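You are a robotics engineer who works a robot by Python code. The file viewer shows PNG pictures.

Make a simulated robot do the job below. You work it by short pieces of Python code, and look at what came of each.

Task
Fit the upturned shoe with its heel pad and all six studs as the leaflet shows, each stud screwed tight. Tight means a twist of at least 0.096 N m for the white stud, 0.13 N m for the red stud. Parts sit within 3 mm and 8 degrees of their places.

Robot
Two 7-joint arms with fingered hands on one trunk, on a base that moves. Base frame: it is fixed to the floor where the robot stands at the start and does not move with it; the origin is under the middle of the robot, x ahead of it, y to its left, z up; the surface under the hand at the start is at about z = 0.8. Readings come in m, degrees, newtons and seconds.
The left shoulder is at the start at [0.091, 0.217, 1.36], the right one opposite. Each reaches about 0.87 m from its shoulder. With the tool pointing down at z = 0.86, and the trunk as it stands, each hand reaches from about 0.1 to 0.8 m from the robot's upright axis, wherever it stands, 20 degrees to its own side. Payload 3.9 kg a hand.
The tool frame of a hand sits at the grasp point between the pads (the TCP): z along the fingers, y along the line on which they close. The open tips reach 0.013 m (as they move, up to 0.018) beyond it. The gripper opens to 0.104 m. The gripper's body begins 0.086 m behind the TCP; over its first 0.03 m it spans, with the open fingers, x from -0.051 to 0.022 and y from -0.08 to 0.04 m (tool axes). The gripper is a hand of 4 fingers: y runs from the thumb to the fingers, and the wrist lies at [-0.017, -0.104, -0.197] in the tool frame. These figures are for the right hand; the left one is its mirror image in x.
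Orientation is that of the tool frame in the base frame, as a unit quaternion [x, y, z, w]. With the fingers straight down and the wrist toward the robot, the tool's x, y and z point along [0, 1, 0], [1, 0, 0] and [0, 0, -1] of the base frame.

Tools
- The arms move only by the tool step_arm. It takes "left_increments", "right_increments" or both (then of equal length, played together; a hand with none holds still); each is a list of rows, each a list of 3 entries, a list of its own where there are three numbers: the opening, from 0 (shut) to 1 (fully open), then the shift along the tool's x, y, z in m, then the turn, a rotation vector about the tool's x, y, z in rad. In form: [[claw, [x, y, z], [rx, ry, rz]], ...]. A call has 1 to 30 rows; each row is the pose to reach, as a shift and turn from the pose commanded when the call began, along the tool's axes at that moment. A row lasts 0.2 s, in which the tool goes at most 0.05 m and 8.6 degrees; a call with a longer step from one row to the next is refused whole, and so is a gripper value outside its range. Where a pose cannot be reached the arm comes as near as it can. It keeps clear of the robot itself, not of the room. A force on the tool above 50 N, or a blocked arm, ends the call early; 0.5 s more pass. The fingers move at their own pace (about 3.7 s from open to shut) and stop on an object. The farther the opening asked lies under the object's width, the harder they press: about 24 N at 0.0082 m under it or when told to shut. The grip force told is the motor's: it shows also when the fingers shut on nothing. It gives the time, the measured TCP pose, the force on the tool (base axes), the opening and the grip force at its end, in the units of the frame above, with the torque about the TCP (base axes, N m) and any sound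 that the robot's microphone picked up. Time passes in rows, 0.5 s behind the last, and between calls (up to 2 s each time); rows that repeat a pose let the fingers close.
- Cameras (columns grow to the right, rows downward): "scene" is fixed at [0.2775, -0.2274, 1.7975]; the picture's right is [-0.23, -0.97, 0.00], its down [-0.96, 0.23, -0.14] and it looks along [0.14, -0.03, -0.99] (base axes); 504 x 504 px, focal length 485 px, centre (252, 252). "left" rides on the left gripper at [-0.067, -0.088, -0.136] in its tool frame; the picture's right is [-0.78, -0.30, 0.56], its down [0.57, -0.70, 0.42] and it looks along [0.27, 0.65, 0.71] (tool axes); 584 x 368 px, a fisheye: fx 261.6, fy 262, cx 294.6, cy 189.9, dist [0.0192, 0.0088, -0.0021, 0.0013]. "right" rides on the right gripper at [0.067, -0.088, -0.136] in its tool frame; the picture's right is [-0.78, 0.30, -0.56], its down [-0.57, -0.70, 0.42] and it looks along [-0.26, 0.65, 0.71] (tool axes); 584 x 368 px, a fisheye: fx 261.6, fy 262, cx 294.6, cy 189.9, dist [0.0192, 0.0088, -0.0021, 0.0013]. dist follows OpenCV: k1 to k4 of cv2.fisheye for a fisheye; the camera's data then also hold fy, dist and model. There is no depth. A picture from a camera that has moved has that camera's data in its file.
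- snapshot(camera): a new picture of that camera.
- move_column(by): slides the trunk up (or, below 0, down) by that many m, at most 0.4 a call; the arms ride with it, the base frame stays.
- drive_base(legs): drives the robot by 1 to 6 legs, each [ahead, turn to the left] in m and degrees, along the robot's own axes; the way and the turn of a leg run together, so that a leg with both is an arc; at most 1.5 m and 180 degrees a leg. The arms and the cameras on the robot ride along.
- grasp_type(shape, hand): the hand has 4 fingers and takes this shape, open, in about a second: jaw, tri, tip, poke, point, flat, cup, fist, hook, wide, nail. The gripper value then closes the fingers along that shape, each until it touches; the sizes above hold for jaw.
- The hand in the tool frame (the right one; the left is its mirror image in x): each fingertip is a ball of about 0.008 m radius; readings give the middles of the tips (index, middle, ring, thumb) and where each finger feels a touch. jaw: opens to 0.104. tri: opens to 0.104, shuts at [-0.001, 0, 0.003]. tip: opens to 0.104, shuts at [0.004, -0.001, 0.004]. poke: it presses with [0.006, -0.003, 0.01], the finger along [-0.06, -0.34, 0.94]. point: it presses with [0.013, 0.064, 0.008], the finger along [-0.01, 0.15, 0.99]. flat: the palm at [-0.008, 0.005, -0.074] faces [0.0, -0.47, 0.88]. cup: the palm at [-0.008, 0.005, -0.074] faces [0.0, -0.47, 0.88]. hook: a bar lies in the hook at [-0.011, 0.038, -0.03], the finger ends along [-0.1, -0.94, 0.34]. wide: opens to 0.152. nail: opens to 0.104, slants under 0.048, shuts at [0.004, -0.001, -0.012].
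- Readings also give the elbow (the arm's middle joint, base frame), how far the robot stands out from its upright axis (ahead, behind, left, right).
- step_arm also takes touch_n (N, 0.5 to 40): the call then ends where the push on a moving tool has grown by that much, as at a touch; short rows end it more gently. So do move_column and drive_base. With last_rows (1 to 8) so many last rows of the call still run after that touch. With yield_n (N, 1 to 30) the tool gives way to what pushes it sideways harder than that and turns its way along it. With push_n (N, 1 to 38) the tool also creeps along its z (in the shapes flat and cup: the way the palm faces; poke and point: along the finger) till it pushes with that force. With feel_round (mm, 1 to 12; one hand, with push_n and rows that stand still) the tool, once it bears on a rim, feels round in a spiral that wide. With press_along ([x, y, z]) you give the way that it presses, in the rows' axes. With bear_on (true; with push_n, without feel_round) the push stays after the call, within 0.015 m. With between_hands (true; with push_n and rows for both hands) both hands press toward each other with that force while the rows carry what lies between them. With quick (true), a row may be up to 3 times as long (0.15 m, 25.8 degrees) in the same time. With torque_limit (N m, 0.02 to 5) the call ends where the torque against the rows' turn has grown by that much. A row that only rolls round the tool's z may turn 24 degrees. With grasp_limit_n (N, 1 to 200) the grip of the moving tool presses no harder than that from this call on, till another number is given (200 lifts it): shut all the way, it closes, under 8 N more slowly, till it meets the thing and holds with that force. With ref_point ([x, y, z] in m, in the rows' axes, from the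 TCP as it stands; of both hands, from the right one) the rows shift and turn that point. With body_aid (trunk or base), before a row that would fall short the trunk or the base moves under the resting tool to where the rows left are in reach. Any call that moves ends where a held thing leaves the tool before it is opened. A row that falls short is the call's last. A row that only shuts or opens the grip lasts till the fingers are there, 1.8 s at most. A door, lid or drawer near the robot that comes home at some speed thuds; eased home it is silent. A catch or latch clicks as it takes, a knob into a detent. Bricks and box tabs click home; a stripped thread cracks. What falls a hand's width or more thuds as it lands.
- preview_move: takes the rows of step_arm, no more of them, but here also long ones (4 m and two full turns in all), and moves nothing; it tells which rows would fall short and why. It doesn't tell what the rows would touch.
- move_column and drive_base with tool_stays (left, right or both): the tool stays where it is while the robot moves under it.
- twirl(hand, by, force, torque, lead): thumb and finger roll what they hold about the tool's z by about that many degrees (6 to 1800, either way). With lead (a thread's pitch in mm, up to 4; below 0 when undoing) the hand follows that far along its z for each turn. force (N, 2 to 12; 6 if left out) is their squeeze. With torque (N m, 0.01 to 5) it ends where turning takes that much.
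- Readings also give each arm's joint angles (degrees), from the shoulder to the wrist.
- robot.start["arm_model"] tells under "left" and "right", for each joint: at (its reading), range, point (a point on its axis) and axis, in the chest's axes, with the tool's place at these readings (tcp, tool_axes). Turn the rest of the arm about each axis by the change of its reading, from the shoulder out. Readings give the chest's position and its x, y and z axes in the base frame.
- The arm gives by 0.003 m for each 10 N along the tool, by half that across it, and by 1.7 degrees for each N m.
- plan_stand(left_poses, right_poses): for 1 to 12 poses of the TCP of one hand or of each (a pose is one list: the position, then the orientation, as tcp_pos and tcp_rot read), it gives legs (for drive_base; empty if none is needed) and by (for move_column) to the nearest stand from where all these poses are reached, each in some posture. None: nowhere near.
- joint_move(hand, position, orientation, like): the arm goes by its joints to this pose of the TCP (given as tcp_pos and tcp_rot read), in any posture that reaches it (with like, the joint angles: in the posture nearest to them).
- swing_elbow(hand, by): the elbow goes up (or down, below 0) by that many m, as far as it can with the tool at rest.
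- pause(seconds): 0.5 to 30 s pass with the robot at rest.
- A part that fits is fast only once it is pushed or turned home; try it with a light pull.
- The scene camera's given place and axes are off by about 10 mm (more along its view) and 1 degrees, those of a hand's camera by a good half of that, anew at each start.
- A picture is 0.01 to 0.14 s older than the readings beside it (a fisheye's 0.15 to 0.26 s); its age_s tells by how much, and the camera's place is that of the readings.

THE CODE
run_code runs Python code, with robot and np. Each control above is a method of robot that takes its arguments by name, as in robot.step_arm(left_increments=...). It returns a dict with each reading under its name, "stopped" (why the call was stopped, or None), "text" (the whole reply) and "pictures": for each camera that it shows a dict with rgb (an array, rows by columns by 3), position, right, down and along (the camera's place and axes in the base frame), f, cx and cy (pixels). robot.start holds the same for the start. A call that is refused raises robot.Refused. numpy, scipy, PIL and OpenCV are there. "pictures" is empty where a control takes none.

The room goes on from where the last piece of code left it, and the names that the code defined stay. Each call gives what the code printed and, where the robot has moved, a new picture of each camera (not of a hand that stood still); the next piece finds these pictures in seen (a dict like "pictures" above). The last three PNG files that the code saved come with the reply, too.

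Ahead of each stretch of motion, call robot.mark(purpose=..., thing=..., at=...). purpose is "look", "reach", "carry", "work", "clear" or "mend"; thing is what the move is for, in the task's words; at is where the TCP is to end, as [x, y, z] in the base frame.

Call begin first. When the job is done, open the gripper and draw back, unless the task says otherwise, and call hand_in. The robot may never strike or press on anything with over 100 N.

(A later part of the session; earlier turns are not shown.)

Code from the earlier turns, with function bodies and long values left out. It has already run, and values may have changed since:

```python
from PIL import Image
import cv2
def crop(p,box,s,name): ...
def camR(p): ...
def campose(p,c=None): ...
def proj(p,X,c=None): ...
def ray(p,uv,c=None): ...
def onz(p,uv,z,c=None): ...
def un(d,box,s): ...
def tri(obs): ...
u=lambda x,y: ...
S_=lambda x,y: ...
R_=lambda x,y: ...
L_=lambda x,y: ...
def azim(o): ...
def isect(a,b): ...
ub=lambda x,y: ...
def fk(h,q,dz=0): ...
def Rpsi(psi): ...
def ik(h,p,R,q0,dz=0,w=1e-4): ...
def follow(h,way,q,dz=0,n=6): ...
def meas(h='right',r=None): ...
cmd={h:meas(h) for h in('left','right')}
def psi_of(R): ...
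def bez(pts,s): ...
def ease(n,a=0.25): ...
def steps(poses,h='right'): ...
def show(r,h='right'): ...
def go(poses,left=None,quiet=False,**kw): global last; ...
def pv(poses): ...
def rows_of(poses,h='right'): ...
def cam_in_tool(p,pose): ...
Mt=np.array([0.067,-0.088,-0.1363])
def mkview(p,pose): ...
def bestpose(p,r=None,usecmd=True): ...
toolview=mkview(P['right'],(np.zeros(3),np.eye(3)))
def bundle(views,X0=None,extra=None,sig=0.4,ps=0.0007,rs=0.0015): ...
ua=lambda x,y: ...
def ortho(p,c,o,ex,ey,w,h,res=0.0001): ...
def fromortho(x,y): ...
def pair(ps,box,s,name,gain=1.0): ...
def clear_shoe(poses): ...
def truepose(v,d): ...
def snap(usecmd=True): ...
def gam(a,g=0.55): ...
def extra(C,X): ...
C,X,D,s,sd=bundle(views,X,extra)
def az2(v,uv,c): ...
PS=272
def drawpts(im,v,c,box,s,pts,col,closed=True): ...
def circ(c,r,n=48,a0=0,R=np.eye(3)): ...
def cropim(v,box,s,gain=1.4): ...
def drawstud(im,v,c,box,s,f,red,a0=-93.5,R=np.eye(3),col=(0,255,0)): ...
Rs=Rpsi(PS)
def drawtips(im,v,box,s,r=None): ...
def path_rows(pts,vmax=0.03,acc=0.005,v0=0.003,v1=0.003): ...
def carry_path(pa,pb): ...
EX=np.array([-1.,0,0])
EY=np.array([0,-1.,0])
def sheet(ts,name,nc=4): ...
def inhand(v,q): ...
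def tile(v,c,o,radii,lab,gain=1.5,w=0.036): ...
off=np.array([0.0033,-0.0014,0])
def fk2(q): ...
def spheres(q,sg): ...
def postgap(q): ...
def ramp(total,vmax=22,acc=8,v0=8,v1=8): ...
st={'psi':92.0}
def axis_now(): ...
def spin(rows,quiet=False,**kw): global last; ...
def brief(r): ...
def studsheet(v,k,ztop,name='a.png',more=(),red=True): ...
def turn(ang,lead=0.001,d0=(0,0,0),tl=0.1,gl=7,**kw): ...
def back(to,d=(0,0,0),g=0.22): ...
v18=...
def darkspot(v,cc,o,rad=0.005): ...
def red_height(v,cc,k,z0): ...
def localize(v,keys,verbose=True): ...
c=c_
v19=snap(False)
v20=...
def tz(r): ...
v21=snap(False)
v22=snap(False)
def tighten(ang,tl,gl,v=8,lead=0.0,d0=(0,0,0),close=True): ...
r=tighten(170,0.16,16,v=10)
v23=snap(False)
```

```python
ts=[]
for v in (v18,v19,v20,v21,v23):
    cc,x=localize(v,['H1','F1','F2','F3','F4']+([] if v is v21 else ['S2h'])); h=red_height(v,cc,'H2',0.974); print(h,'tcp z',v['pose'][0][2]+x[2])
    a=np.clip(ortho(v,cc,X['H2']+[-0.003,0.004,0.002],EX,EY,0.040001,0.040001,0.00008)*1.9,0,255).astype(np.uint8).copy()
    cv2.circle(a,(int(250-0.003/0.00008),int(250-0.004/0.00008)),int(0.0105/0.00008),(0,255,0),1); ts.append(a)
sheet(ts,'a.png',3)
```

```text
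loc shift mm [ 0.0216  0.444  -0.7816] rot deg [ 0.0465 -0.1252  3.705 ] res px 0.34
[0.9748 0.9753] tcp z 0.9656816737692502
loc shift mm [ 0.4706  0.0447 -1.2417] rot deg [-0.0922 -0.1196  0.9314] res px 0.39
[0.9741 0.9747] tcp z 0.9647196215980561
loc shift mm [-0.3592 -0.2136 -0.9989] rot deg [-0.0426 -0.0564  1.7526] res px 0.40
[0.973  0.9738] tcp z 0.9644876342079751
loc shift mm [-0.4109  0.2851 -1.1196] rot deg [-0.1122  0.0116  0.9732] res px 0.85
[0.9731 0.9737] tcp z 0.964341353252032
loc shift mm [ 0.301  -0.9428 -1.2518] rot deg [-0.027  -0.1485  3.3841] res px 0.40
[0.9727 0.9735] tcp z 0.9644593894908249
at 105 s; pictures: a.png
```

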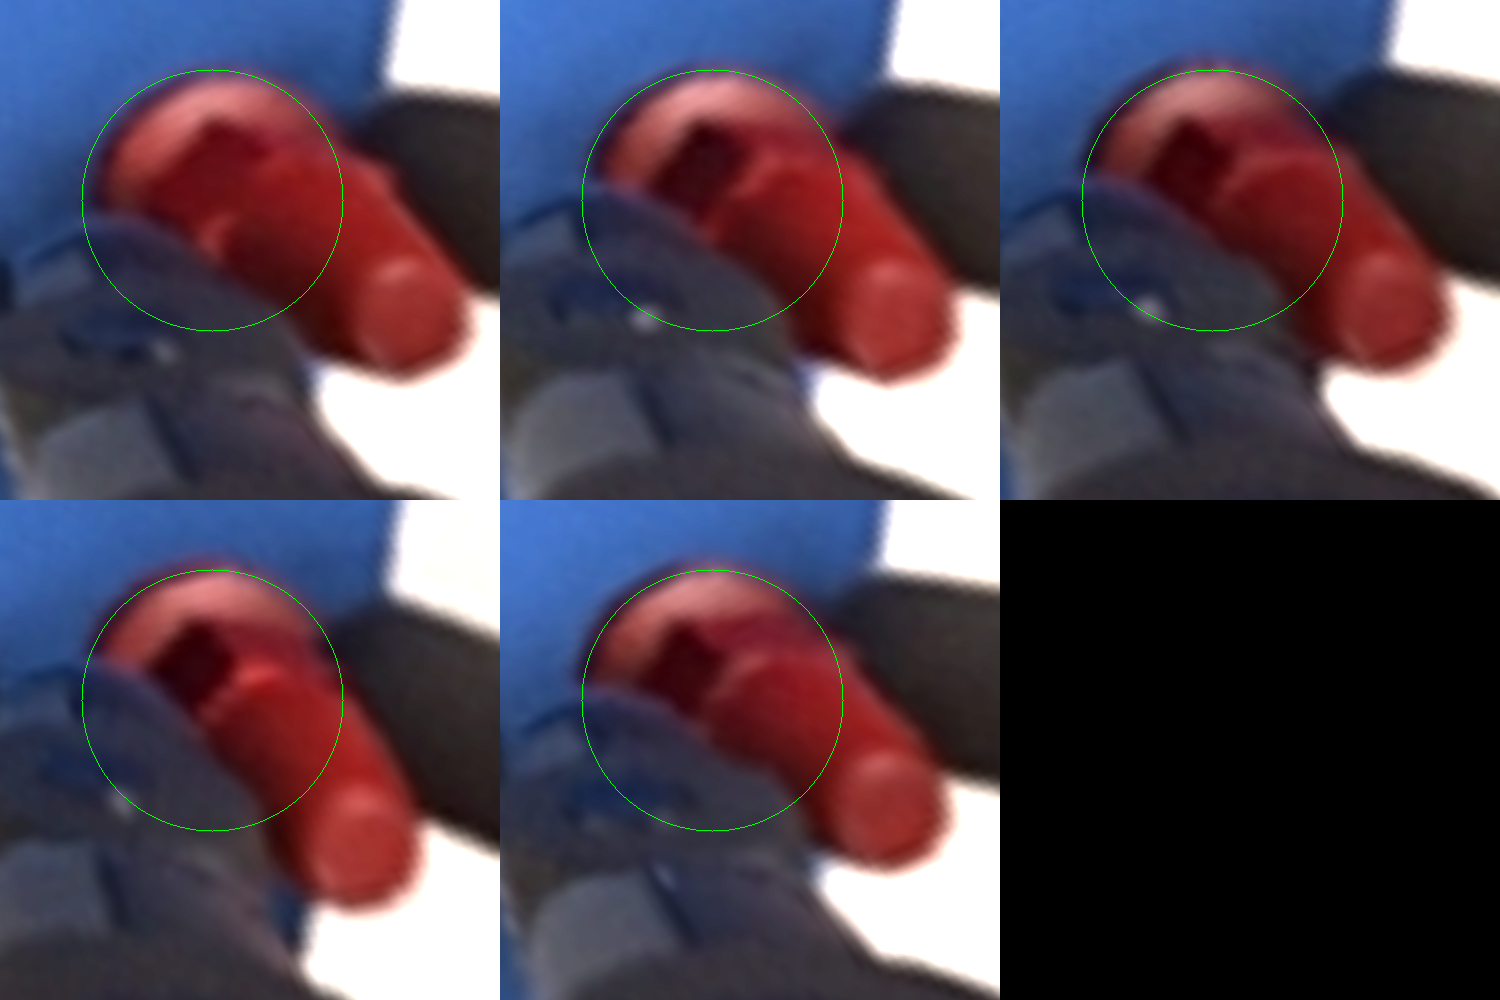

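```python
r=back(361,d=(0.0003,0,0.0013),g=0.20)
r=tighten(180,0.16,16,v=10)
v24=snap(False); pair([v23,v24],(250,205,330,290),10,'a.png',1.7)
if not r['stopped']:
    cc,x=localize(v24,['H1','F1','F2','F3','F4','S2h']); print(red_height(v24,cc,'H2',0.974),'tcp z',v24['pose'][0][2]+x[2])
```

```text
t 108.6 axis [ 0.4539 -0.1262  0.9645] psi 1.0 F [-0.1, 0.9, -1.2] T [0.03, 0.02, -0.02] gap 0.0221 grip 0.0 post 43 tips [0.0078, 0.0184, 0.0035] [0.0009, -0.0201, 0.0034] touch None []
t 114.2 axis [ 0.4562 -0.1322  0.9657] psi 180.3 F [2.5, -9.0, 0.1] T [-0.01, -0.04, 0.11] gap 0.0076 grip 15.9 post 61 tips [0.0069, 0.0091, 0.0043] [-0.0017, -0.0123, 0.002] touch [[0.0032, 0.0062, 0.0044], None, None, [-0.0015, -0.008, 0.0034]] []
tz 0.115
pose cands [ 0.4548 -0.1289  0.9657] [ 0.4562 -0.1278  0.9657]
loc shift mm [-1.1733 -0.077  -0.9424] rot deg [ 0.1027 -0.1938  1.6481] res px 0.31
[0.9721 0.9734] tcp z 0.9647601485627345
at 114 s; pictures: scene, right, a.png
```

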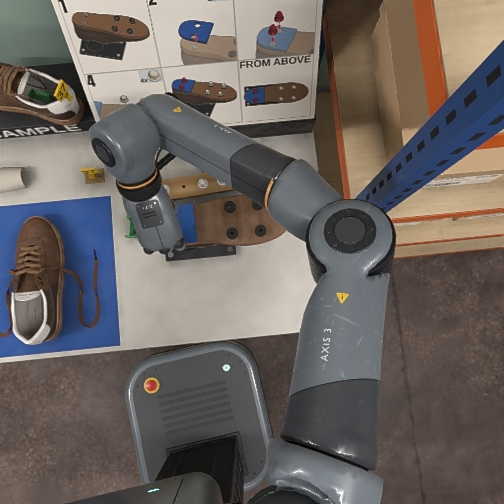

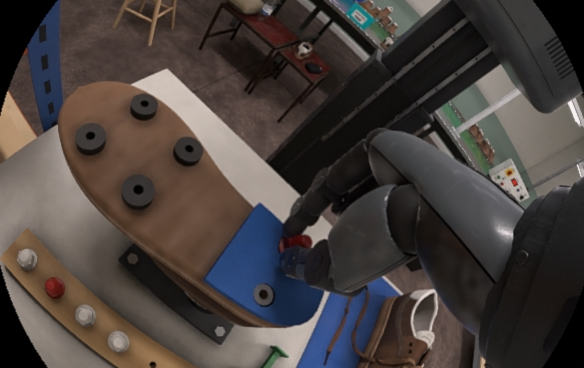

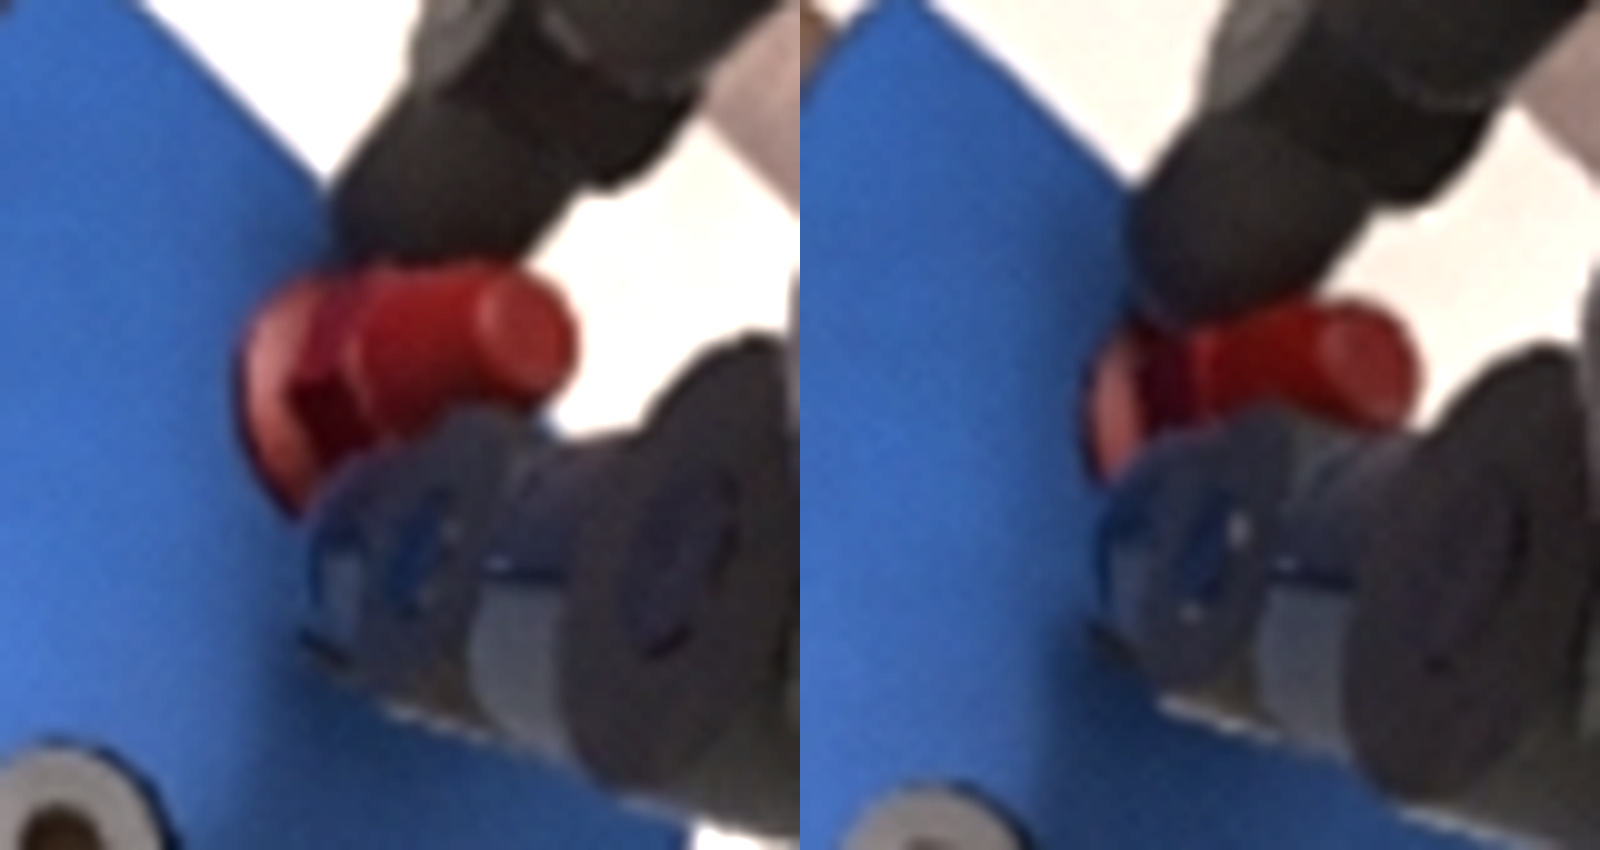

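```python
robot.mark(purpose='reach',thing='red stud',at=[0.455,-0.127,0.966])
a=335-st['psi']
r=spin([(0.3,(0,0,0),0)]+[(0.3+0.45*s,(0,0,0.018*min(1,s*2.5)),a*s) for s in ramp(a,vmax=23,v0=8,v1=8)],quiet=True)
r=robot.grasp_type(shape='tri',hand='right'); last=r
ax0=axis_now(); print(ax0)
off=np.array([-0.0012,0.001,0])
v25=snap(False)
studsheet(v25,'H2',0.9728,more=['H1','F2'])
```

```text
Traceback (most recent call last):
  File "code52", line 4, in <module>
    r=spin([(0.3,(0,0,0),0)]+[(0.3+0.45*s,(0,0,0.018*min(1,s*2.5)),a*s) for s in ramp(a,vmax=23,v0=8,v1=8)],quiet=True)
  File "code41", line 14, in spin
    r=robot.step_arm(right_increments=rr,ref_point=[float(x) for x in off],**kw); last=r; log.append(r)
Refused: row 3 steps farther than a row can; nothing moved
at 114 s; pictures: scene
```

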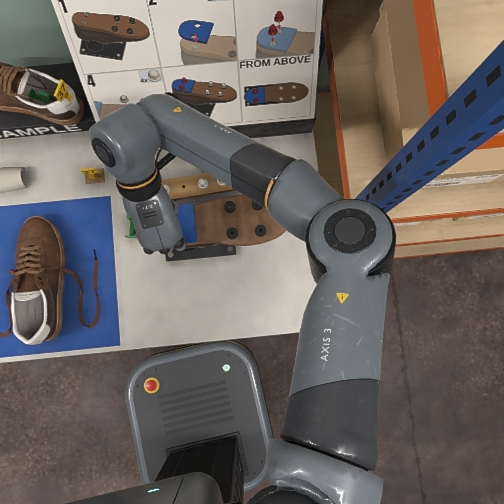

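```python
r=spin([(0.3,(0,0,0),0),(0.33,(0,0,0.007),6),(0.37,(0,0,0.018),14)]+[(0.4+0.35*s,(0,0,0.018),14+(a-14)*s) for s in ramp(a-14,vmax=23,v0=15,v1=7)],quiet=True)
r=robot.grasp_type(shape='tri',hand='right'); last=r
ax0=axis_now(); print(ax0)
off=np.array([-0.0012,0.001,0])
v25=snap(False)
studsheet(v25,'H2',0.9728,more=['H1','F2'])
pair([v25],(230,205,330,290),10,'b.png',1.7)
```

```text
t 119.1 axis [ 0.4541 -0.1275  0.985 ] psi 334.8 F [0.4, -0.3, -0.6] T [0.0, 0.0, -0.02] gap 0.0754 grip 0.0 post 45 tips [0.011, 0.0451, 0.0037] [0.0001, -0.0472, 0.0029] touch None []
[ 0.4565 -0.1271  0.9847]
pose cands [ 0.4544 -0.1313  0.9851] [ 0.4527 -0.1307  0.9857]
at 120 s; pictures: scene, right, a.png, b.png
```

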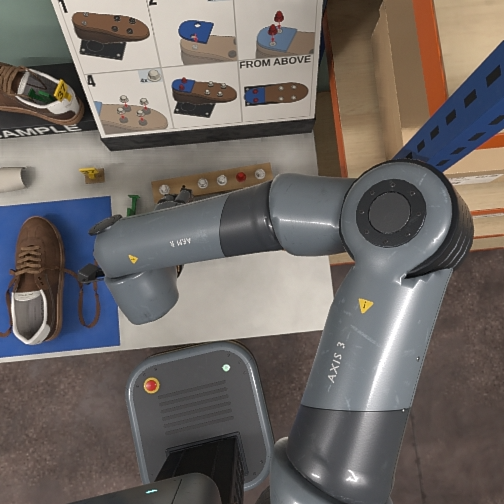

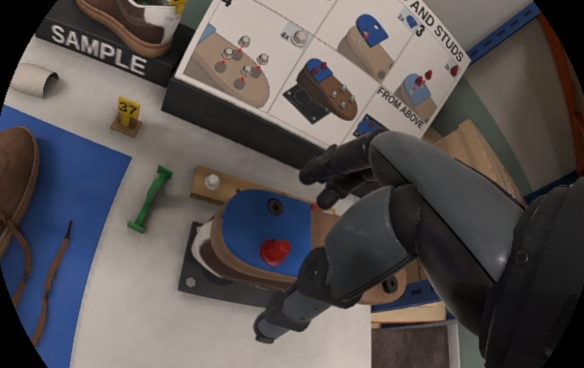

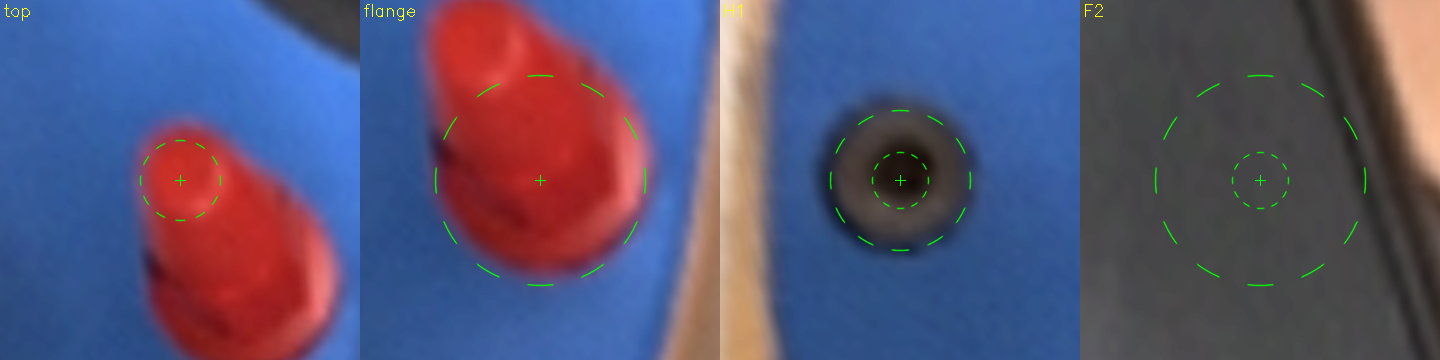

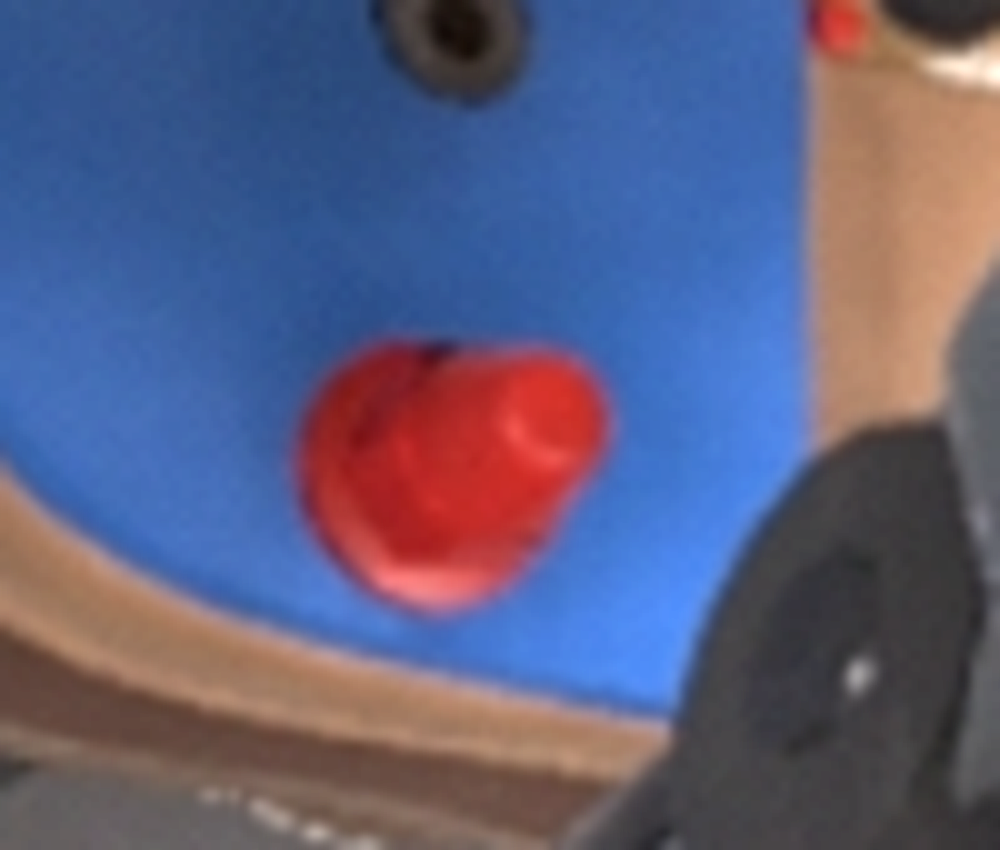

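```python
cmd['right']=(np.array([0.454,-0.1302,0.9851]),Rpsi(335))
d=np.r_[X['H2'][:2],0.9664]-axis_now(); print(d)
e_=ease(15)
r=spin([(max(0.15,1-0.066*(i+1)),(d[0]*min(1,1.5*s),d[1]*min(1,1.5*s),d[2]*s**2),25*s) for i,s in enumerate(e_)])
v26=snap()
box=(250,200,330,290); im=cropim(v26,box,10,1.9); raw=im.copy()
def drawtips(im,v,box,s,r=None):
    for t in np.array((r or last)['right_fingertips'])[[0,1,3]]:
        uv=(proj(toolview,t,C['right'])[0]+.5-box[:2])*s; cv2.circle(im,(int(uv[0]),int(uv[1])),3,(255,255,0),-1); cv2.circle(im,(int(uv[0]),int(uv[1])),int(s*261.6*0.0065/np.linalg.norm(t-Mt)),(255,255,0),1)
drawtips(im,v26,box,10); drawstud(im,v26,c,box,10,np.r_[inhand(v26,off)[:2],0.9545],True,30)
Image.fromarray(np.hstack([raw,im])).save('a.png')
```

```text
[ 0.0005  0.0045 -0.0187]
t: 123.3
right_tcp_pos: [0.4547, -0.1256, 0.9658]
right_tcp_rot: [0.709, 0.705, -0.001, -0.005]
right_wrist_force: [1.1, 0.4, -0.5]
right_torque: [0.0, 0.01, 0.02]
right_finger_gap: 0.0147
right_gripper_force: 0.0
right_shape: tri
right_fingertips: [[0.008, 0.016, 0.0042], [-0.0108, 0.0162, 0.004], [-0.03, -0.0071, -0.0542], [0.0002, -0.0174, 0.0036]]
right_joint angles: [91.8, 59.7, -114.3, 122.2, -143.9, 55.3, -72.2]
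right_elbow: [0.3248, -0.3875, 1.4057]
right joints allow a turn about the tool's z of: [300.0, -120.0]
chest position: [0.0006, -0.0004, 1.3395]
pose cands [ 0.4547 -0.1256  0.9658] [ 0.452  -0.1267  0.9667] [ 0.4539 -0.126   0.9664]
at 123 s; pictures: scene, right, a.png
```

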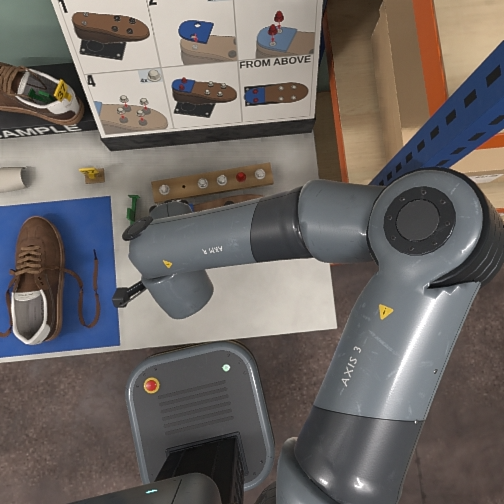

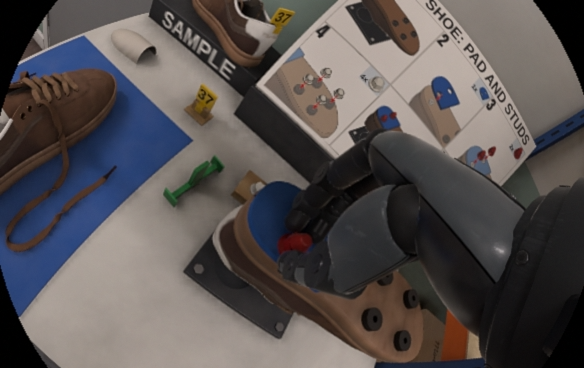

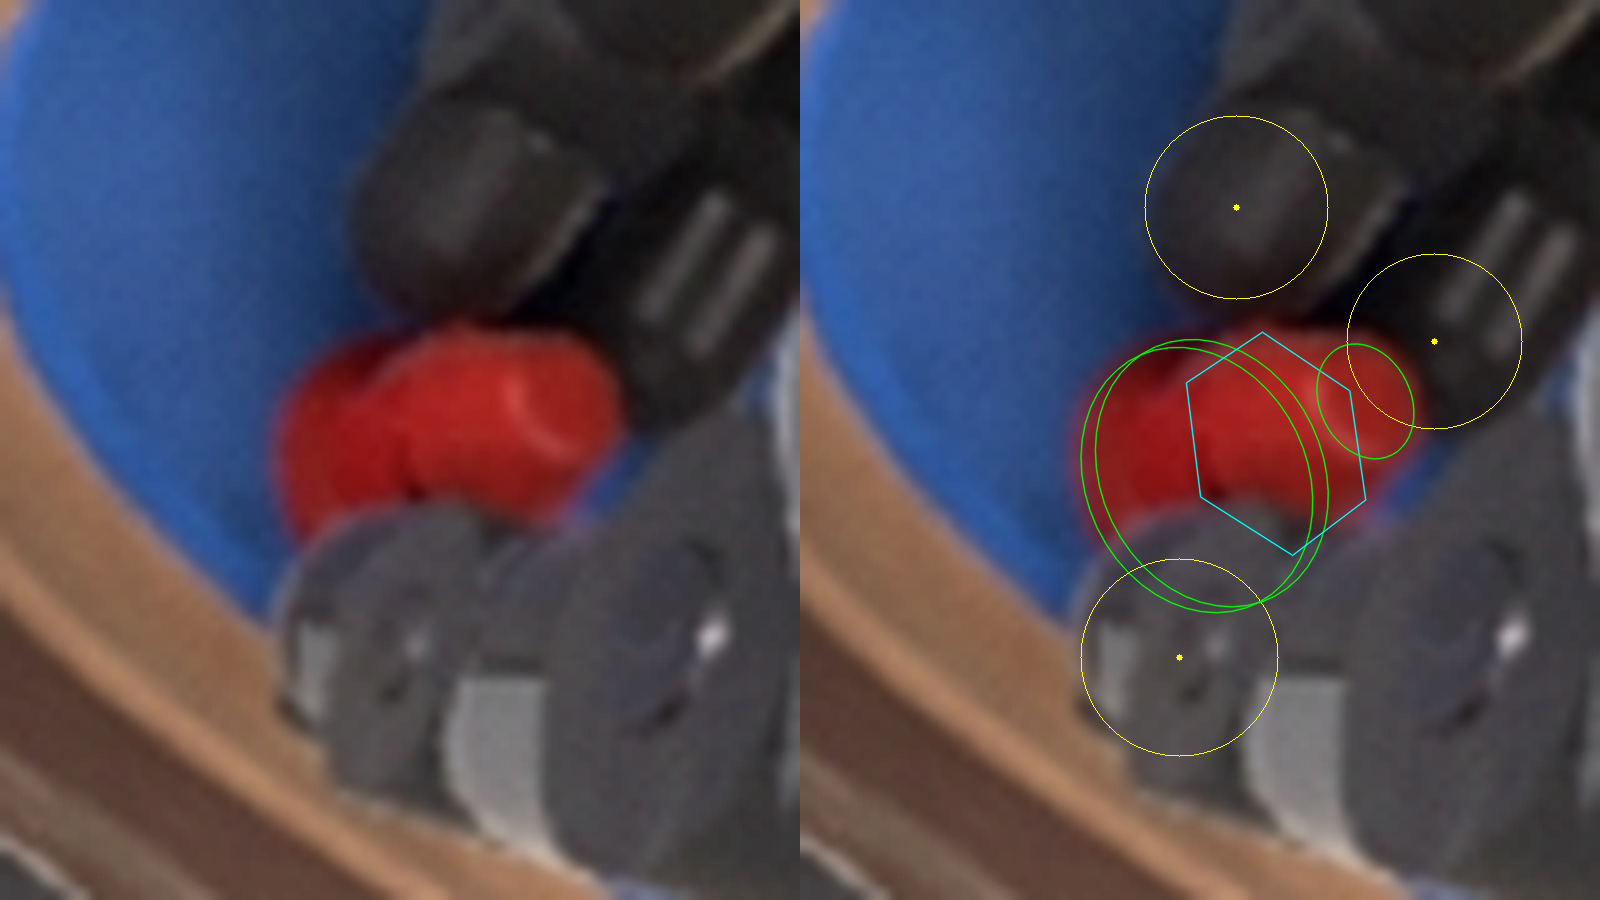

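```python
robot.mark(purpose='work',thing='red stud',at=[0.454,-0.126,0.966])
r=spin([(0,(0,0,0),0)],grasp_limit_n=20)
v27=snap(); pair([v26,v27],box,10,'a.png',1.9)
```

```text
t: 124.6
right_tcp_pos: [0.4547, -0.1254, 0.966]
right_tcp_rot: [0.709, 0.705, -0.001, -0.005]
right_wrist_force: [-0.7, 0.5, 0.7]
right_mean force: [0.49, 0.17, 0.28]
right_torque: [-0.02, -0.1, -0.01]
right_finger_gap: 0.0062
right_gripper_force: 14.4
right_shape: tri
right_fingertips: [[0.0079, 0.0102, 0.0043], [-0.0109, 0.01, 0.0033], [-0.031, -0.0066, -0.06], [-0.0009, -0.0136, 0.0026]]
right_touch: [[0.0043, 0.0084, 0.0048], [-0.0066, 0.0092, 0.0125], -, [0.0, -0.0069, 0.003]]
right_joint angles: [91.8, 59.7, -114.3, 122.3, -144.0, 55.5, -72.0]
right_elbow: [0.3248, -0.3875, 1.4057]
right joints allow a turn about the tool's z of: [300.0, -120.0]
chest position: [0.0006, -0.0002, 1.3395]
pose cands [ 0.4547 -0.1254  0.966 ] [ 0.4519 -0.1264  0.9668] [ 0.4539 -0.126   0.9664]
at 125 s; pictures: scene, right, a.png
```

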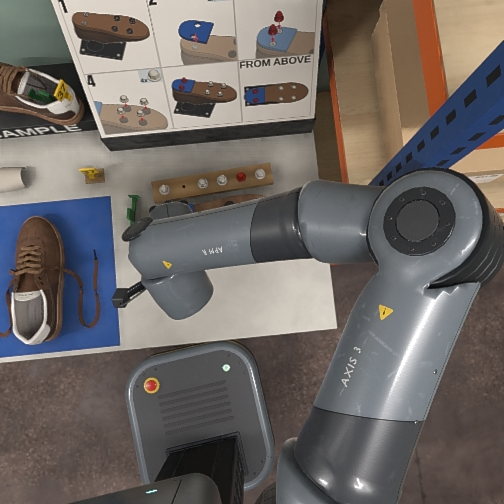

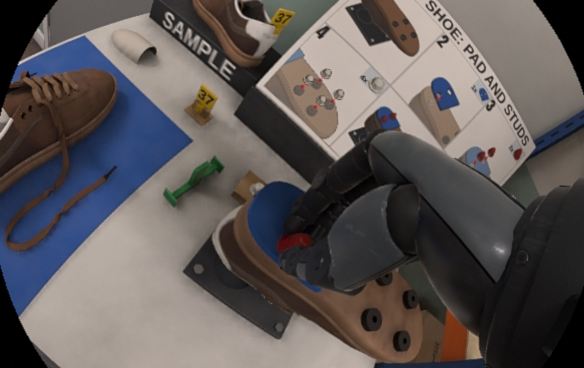

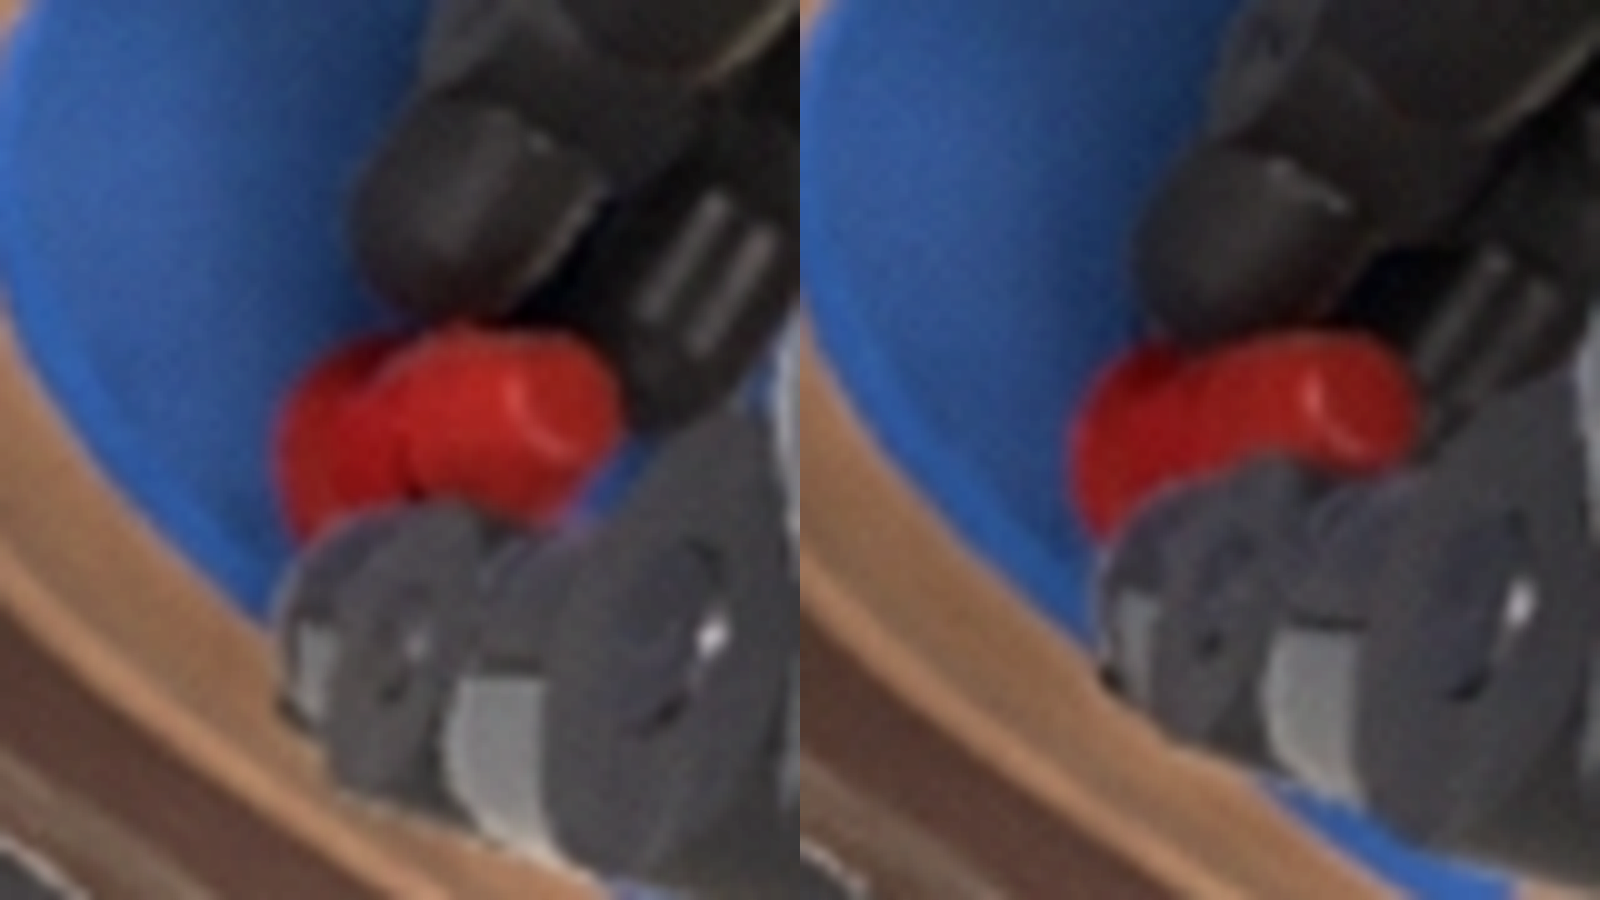

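```python
r=tighten(60,0.17,20,v=4,close=False)
v28=snap(); pair([v27,v28],box,10,'a.png',1.9)
```

```text
t 127.6 axis [ 0.4539 -0.1286  0.9654] psi 326.7 F [-3.9, -0.6, 0.2] T [0.0, -0.03, 0.21] gap 0.0049 grip 20.4 post 49 tips [0.0079, 0.0102, 0.0043] [-0.002, -0.0127, 0.0028] touch [[0.0054, 0.0068, 0.0046], [-0.0071, 0.0039, 0.0045], None, [0.0001, -0.0082, 0.0034]] ['stopped in row 9 (right hand): the torque grew by the amount asked; the commanded pose is now the measured one']
tz 0.216
pose cands [ 0.4537 -0.127   0.9654] [ 0.4548 -0.1284  0.9663] [ 0.4547 -0.1256  0.9664]
at 128 s; pictures: scene, right, a.png
```

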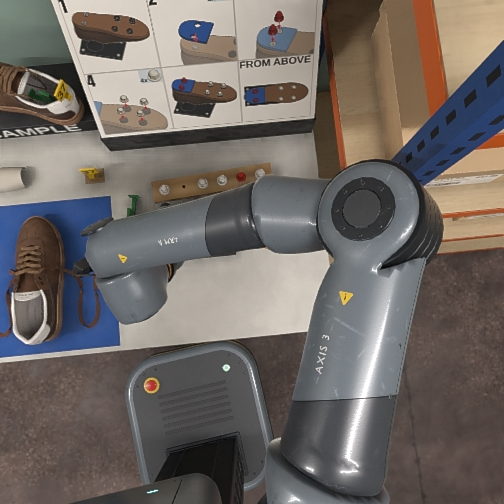

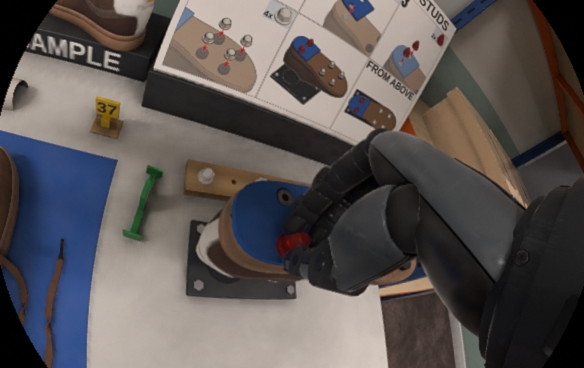

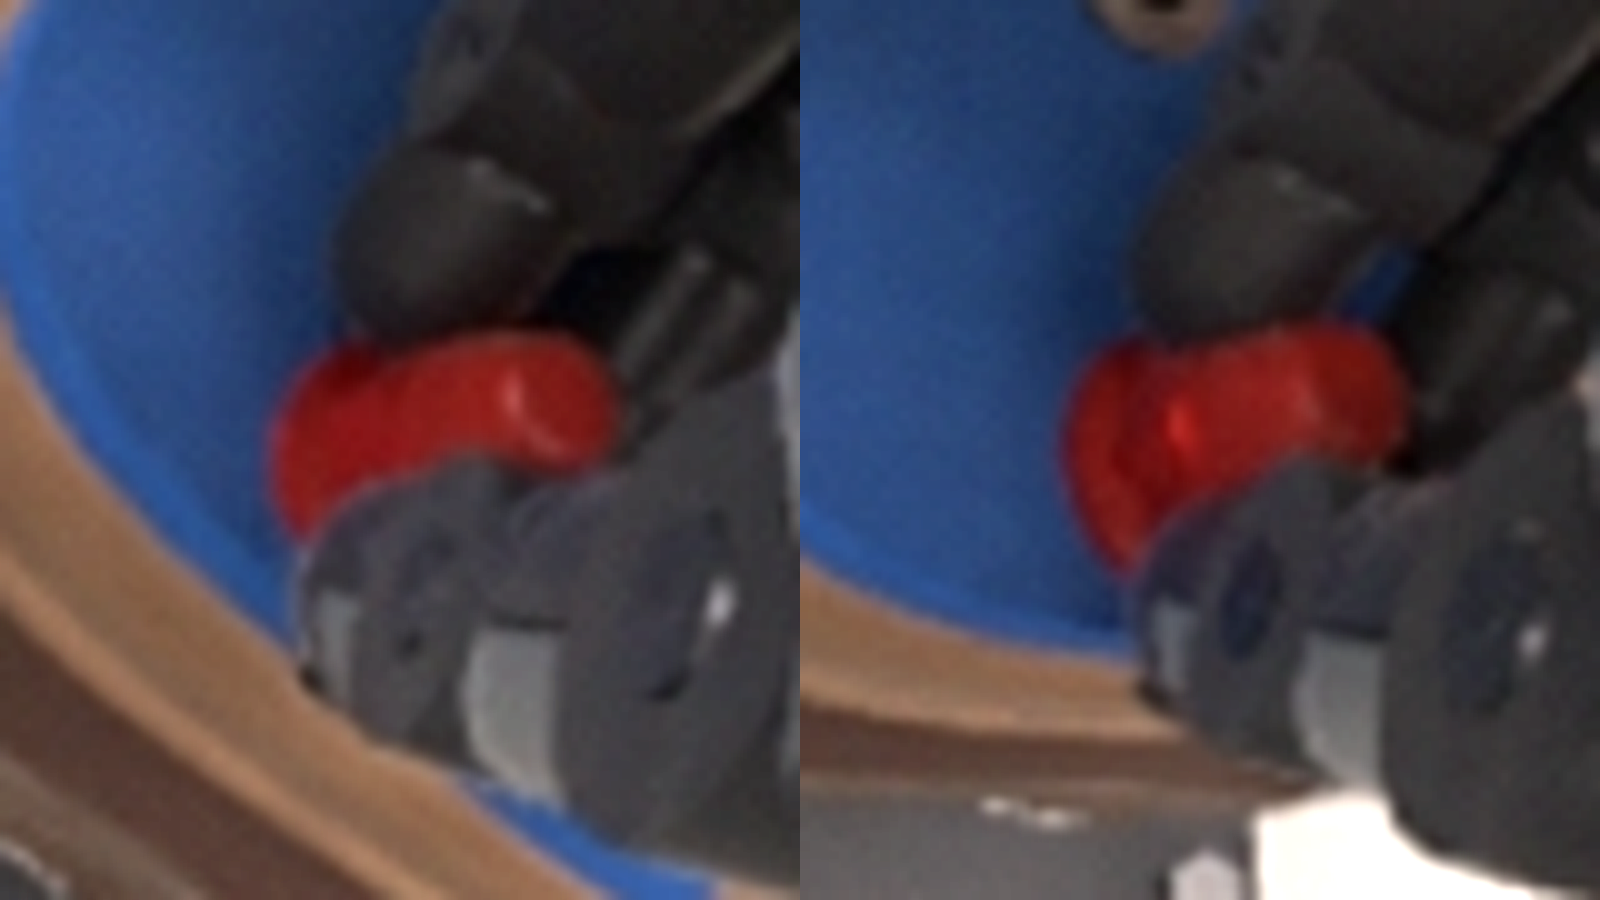

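```python
off=np.array([-0.0012,0.0003,0])
def sync(v):  # commanded pose := estimate from a view
    cmd['right']=(v['pose'][0].copy(),cmd['right'][1])
cmd['right']=(np.array([0.4542,-0.1275,0.9659]),v28['pose'][1]); print(psi_of(cmd['right'][1]),cmd['right'][1][:,2])
def pathgap(pr):
    q=np.array(last['right_joint angles']); g=[]
    for _,p,R in pr:
        q,e_=ik('right',np.array(p),R,q); g.append(postgap(q))
    return min(g)
def to_strip(i,zh=0.856,g=0.18,corr=(0.0003,0.0)):
    pa=cmd['right'][0]; a0=st['psi']; tgt=X['S%df'%i]-Rpsi(PS)@off+np.r_[corr,0]; pb=np.array([tgt[0],tgt[1],zh])
    p1=pa+[0,0,0.024]; p2=np.array([pb[0],pb[1],0.90])
    pts,s_=path_rows([pa]+[bez([p1,(pa[0],pa[1],1.02),(pa[0]*0.4+pb[0]*0.6,pa[1]*0.4+pb[1]*0.6,1.025),(pb[0],pb[1],1.0),p2],s) for s in np.linspace(0,1,60)]+[pb],v0=0.005)
    n=len(pts); nn=max(int(n*0.62),int(abs(PS-a0)/6.3)+1); w=np.r_[ease(nn,0.2),np.ones(30)][:n]
    pr=[(g,pa,cmd['right'][1])]+[(g,p,Rpsi(a0+(PS-a0)*x)) for p,x in zip(pts,w)]
    cl=clear_shoe(pr[5:]).min(); pg=pathgap(pr); t=robot.preview_move(right_increments=rows_of(pr+[(g,(pb[0],pb[1],0.829),Rpsi(PS))]))['text']
    print('shoe gap',cl,'post gap',pg,steps(pr),t.split('\n')[0])
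    assert t.startswith('every') and cl>0.008 and pg>0.02
    robot.mark(purpose='reach',thing='red stud' if i in(2,5) else 'white stud',at=[float(pb[0]),float(pb[1]),0.83])
    r=go(pr,quiet=True); st['psi']=PS; brief(r); return snap()
def stripsheet(v,i,name='a.png',more=()):
    red=i in(2,5); f=X['S%df'%i]
    sheet([tile(v,c,f-[0,0,.002],[.0105],'flange',2.2),tile(v,c,X['S%dt'%i],[.004],'top',2.2)]+[tile(v,c,X['S%df'%j]-[0,0,.002],[.003,.0105],'S%d'%j,2) for j in more],name)
v30=to_strip(5); stripsheet(v30,5,more=(4,3))
```

```text
-33.300305112446026 [-0.0002  0.0011 -1.    ]
shoe gap 0.01914556879462946 post gap 0.045408214059436 (np.float64(0.028186884588554024), np.float64(6.839740861532541)) every row is in reach
t 132.4 axis [ 0.5707 -0.2725  0.8539] psi 271.7 F [-0.2, 0.5, 0.5] T [-0.03, 0.01, -0.03] gap 0.0191 grip 0.0 post 70 tips [0.0079, 0.017, 0.0035] [-0.0005, -0.0177, 0.0031] touch None []
pose cands [ 0.5719 -0.2722  0.8539] [ 0.5702 -0.2715  0.8538] [ 0.5716 -0.2712  0.856 ]
at 132 s; pictures: scene, right, a.png
```

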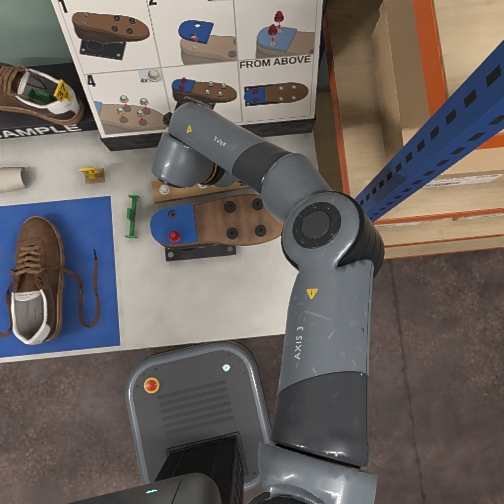

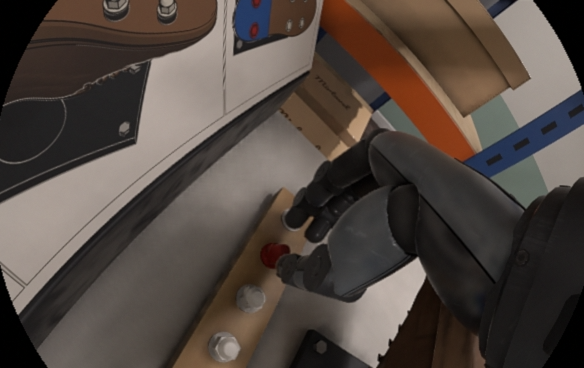

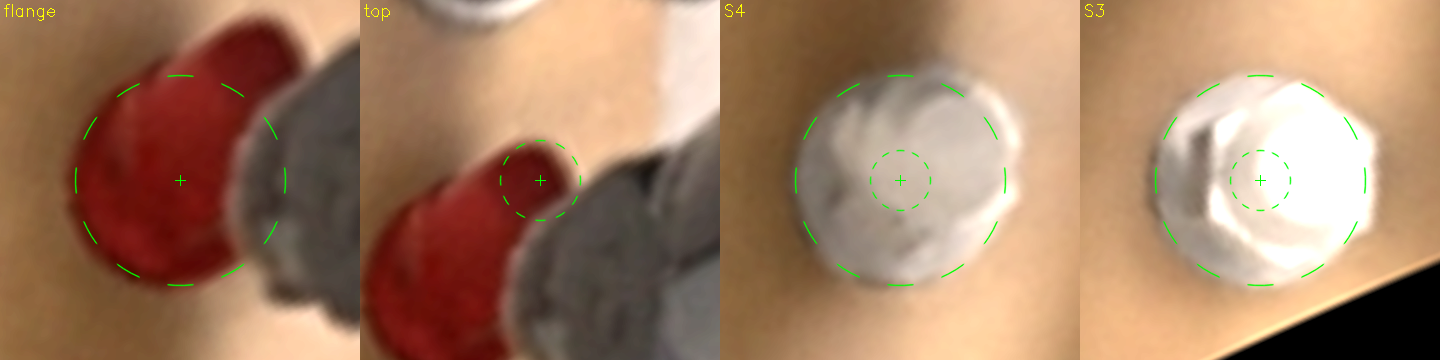

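```python
def pick(v,i,dxy,z=0.8305,gl=8,g=0.18):
    cmd['right']=(v['pose'][0].copy(),Rs)
    xy=(X['S%df'%i]-Rs@off)[:2]+dxy
    r=go([(g,(*xy,z_),Rs) for z_ in [0.850,0.845,0.840,0.836,0.833,z]],touch_n=4,quiet=True); brief(r)
    if r['stopped']: return snap(False)
    r=go([(0.0,(*xy,z),Rs)],grasp_limit_n=gl,quiet=True); brief(r); return snap()
v31=pick(v30,5,(0.0006,0.0001))
def handsheet(v,red,zf=0.0137,name='a.png',others=()):
    box=(255,200,335,290); im=cropim(v,box,9,2.1 if red else 1.5); raw=im.copy()
    drawtips(im,v,box,9); drawstud(im,v,c,box,9,inhand(v,off+[0,0,zf-0.002]),red)
    Image.fromarray(np.hstack([cropim(o,box,9,2.1 if red else 1.5) for o in others]+[raw,im][-(1 if others else 2):])).save(name)
handsheet(v31,True)
```

```text
t 133.9 axis [ 0.5697 -0.2709  0.8311] psi 271.7 F [0.3, -0.3, -0.5] T [-0.01, -0.01, -0.01] gap 0.0191 grip 0.0 post 81 tips [0.0079, 0.017, 0.0035] [-0.0005, -0.0177, 0.0031] touch None []
t 135.2 axis [ 0.5697 -0.2707  0.831 ] psi 271.7 F [-0.6, -0.2, -0.5] T [-0.01, 0.04, 0.0] gap 0.0067 grip 6.4 post 81 tips [0.0086, 0.0111, 0.0052] [-0.0007, -0.0134, 0.0029] touch [[0.0049, 0.0057, 0.005], [-0.0083, 0.006, 0.0054], None, [-0.0007, -0.0082, 0.0047]] []
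pose cands [ 0.5709 -0.2704  0.831 ] [ 0.5714 -0.2695  0.8323] [ 0.5719 -0.2711  0.8305]
at 135 s; pictures: scene, right, a.png
```

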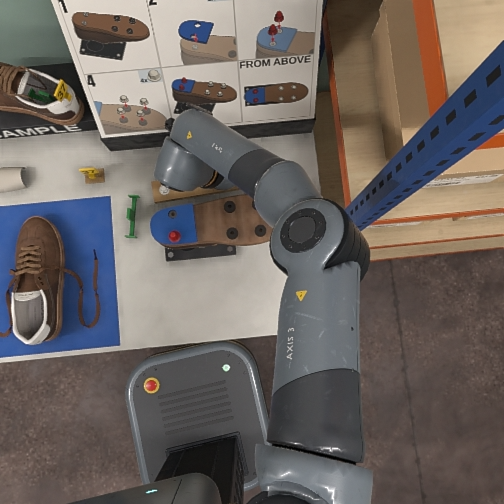

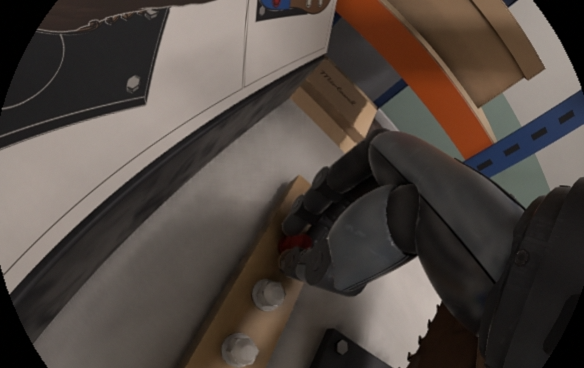

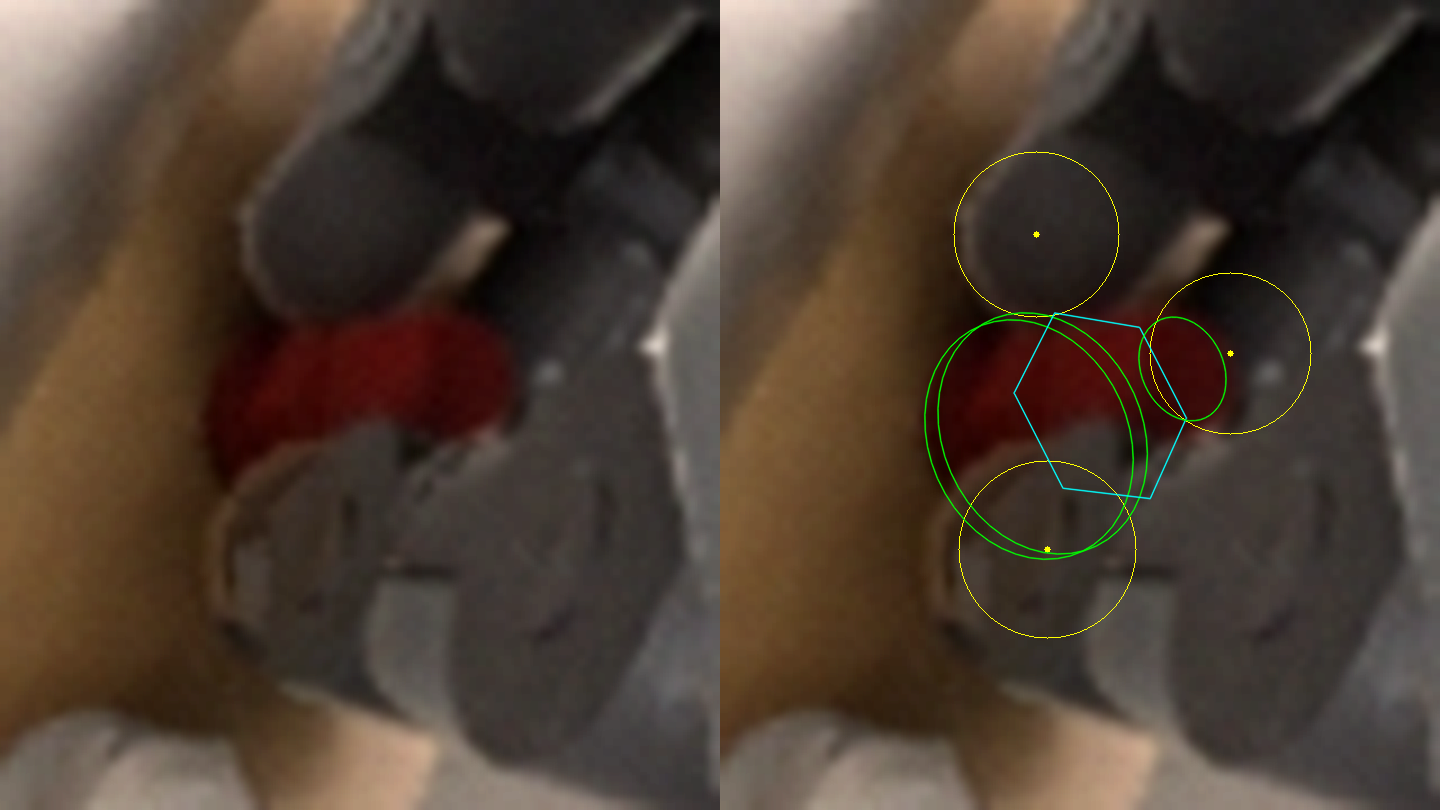

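```python
def to_socket(k,a1=360,zh=0.990,thing='white stud'):
    pa=cmd['right'][0]; tgt=X[k]-Rpsi(a1)@off; pb=np.array([tgt[0],tgt[1],zh])
    for vm in (0.03,0.026,0.022,0.019,0.017,0.015):
        pts,s_=path_rows(carry_path(pa,pb),vmax=vm); n0=sum(p[2]<0.90 for p in pts); n=len(pts)
        w=np.r_[np.zeros(n0),ease(n-n0,0.18)]
        pr=[(0.0,p,Rpsi(PS+(a1-PS)*x)) for p,x in zip(pts,w)]
        if steps(pr)[1]<8.4: break
    cl=clear_shoe(pr); pg=pathgap(pr); t=robot.preview_move(right_increments=rows_of(pr))['text']
    print(len(pr),'shoe gap',cl.min().round(4),'post gap',pg,t.split('\n')[0])
    assert t.startswith('every') and cl.min()>0.008 and pg>0.02
    robot.mark(purpose='carry',thing=thing,at=[float(pb[0]),float(pb[1]),0.970])
    r=go(pr,quiet=True); st['psi']=a1; brief(r); return snap()
def socksheet(v,k,red,more=(),zf=0.0137,name='b.png',cc=None):
    cc=c if cc is None else cc
    ts=[tile(v,cc,X[m],[.0028,.007 if m[0]=='H' else .0105],m,1.8) for m in (k,*more)]
    ts+=[tile(v,c,inhand(v,off+[0,0,zf]),[.0103],'flange',1.8 if red else 1.3),tile(v,c,inhand(v,off+[0,0,zf-(.0207 if red else .014)]),[.004 if red else .0045],'top',1.8 if red else 1.3)]
    sheet(ts,name)
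v32=to_socket('H1',thing='red stud'); handsheet(v32,True,others=[v31]); socksheet(v32,'H1',True,more=('F2',))
```

```text
18 shoe gap 0.013 post gap 0.039455397442502246 every row is in reach
t 139.3 axis [ 0.4946 -0.132   0.9908] psi 359.4 F [-0.2, 0.2, -0.5] T [-0.02, 0.01, 0.0] gap 0.0061 grip 8.0 post 45 tips [0.0087, 0.0096, 0.0034] [-0.0002, -0.014, 0.0022] touch [[0.0049, 0.0057, 0.0055], [-0.0081, 0.0065, 0.0049], None, [-0.0006, -0.0082, 0.0056]] []
pose cands [ 0.4943 -0.1308  0.9908] [ 0.4941 -0.1292  0.9907] [ 0.4941 -0.1313  0.99  ]
at 139 s; pictures: scene, right, a.png, b.png
```

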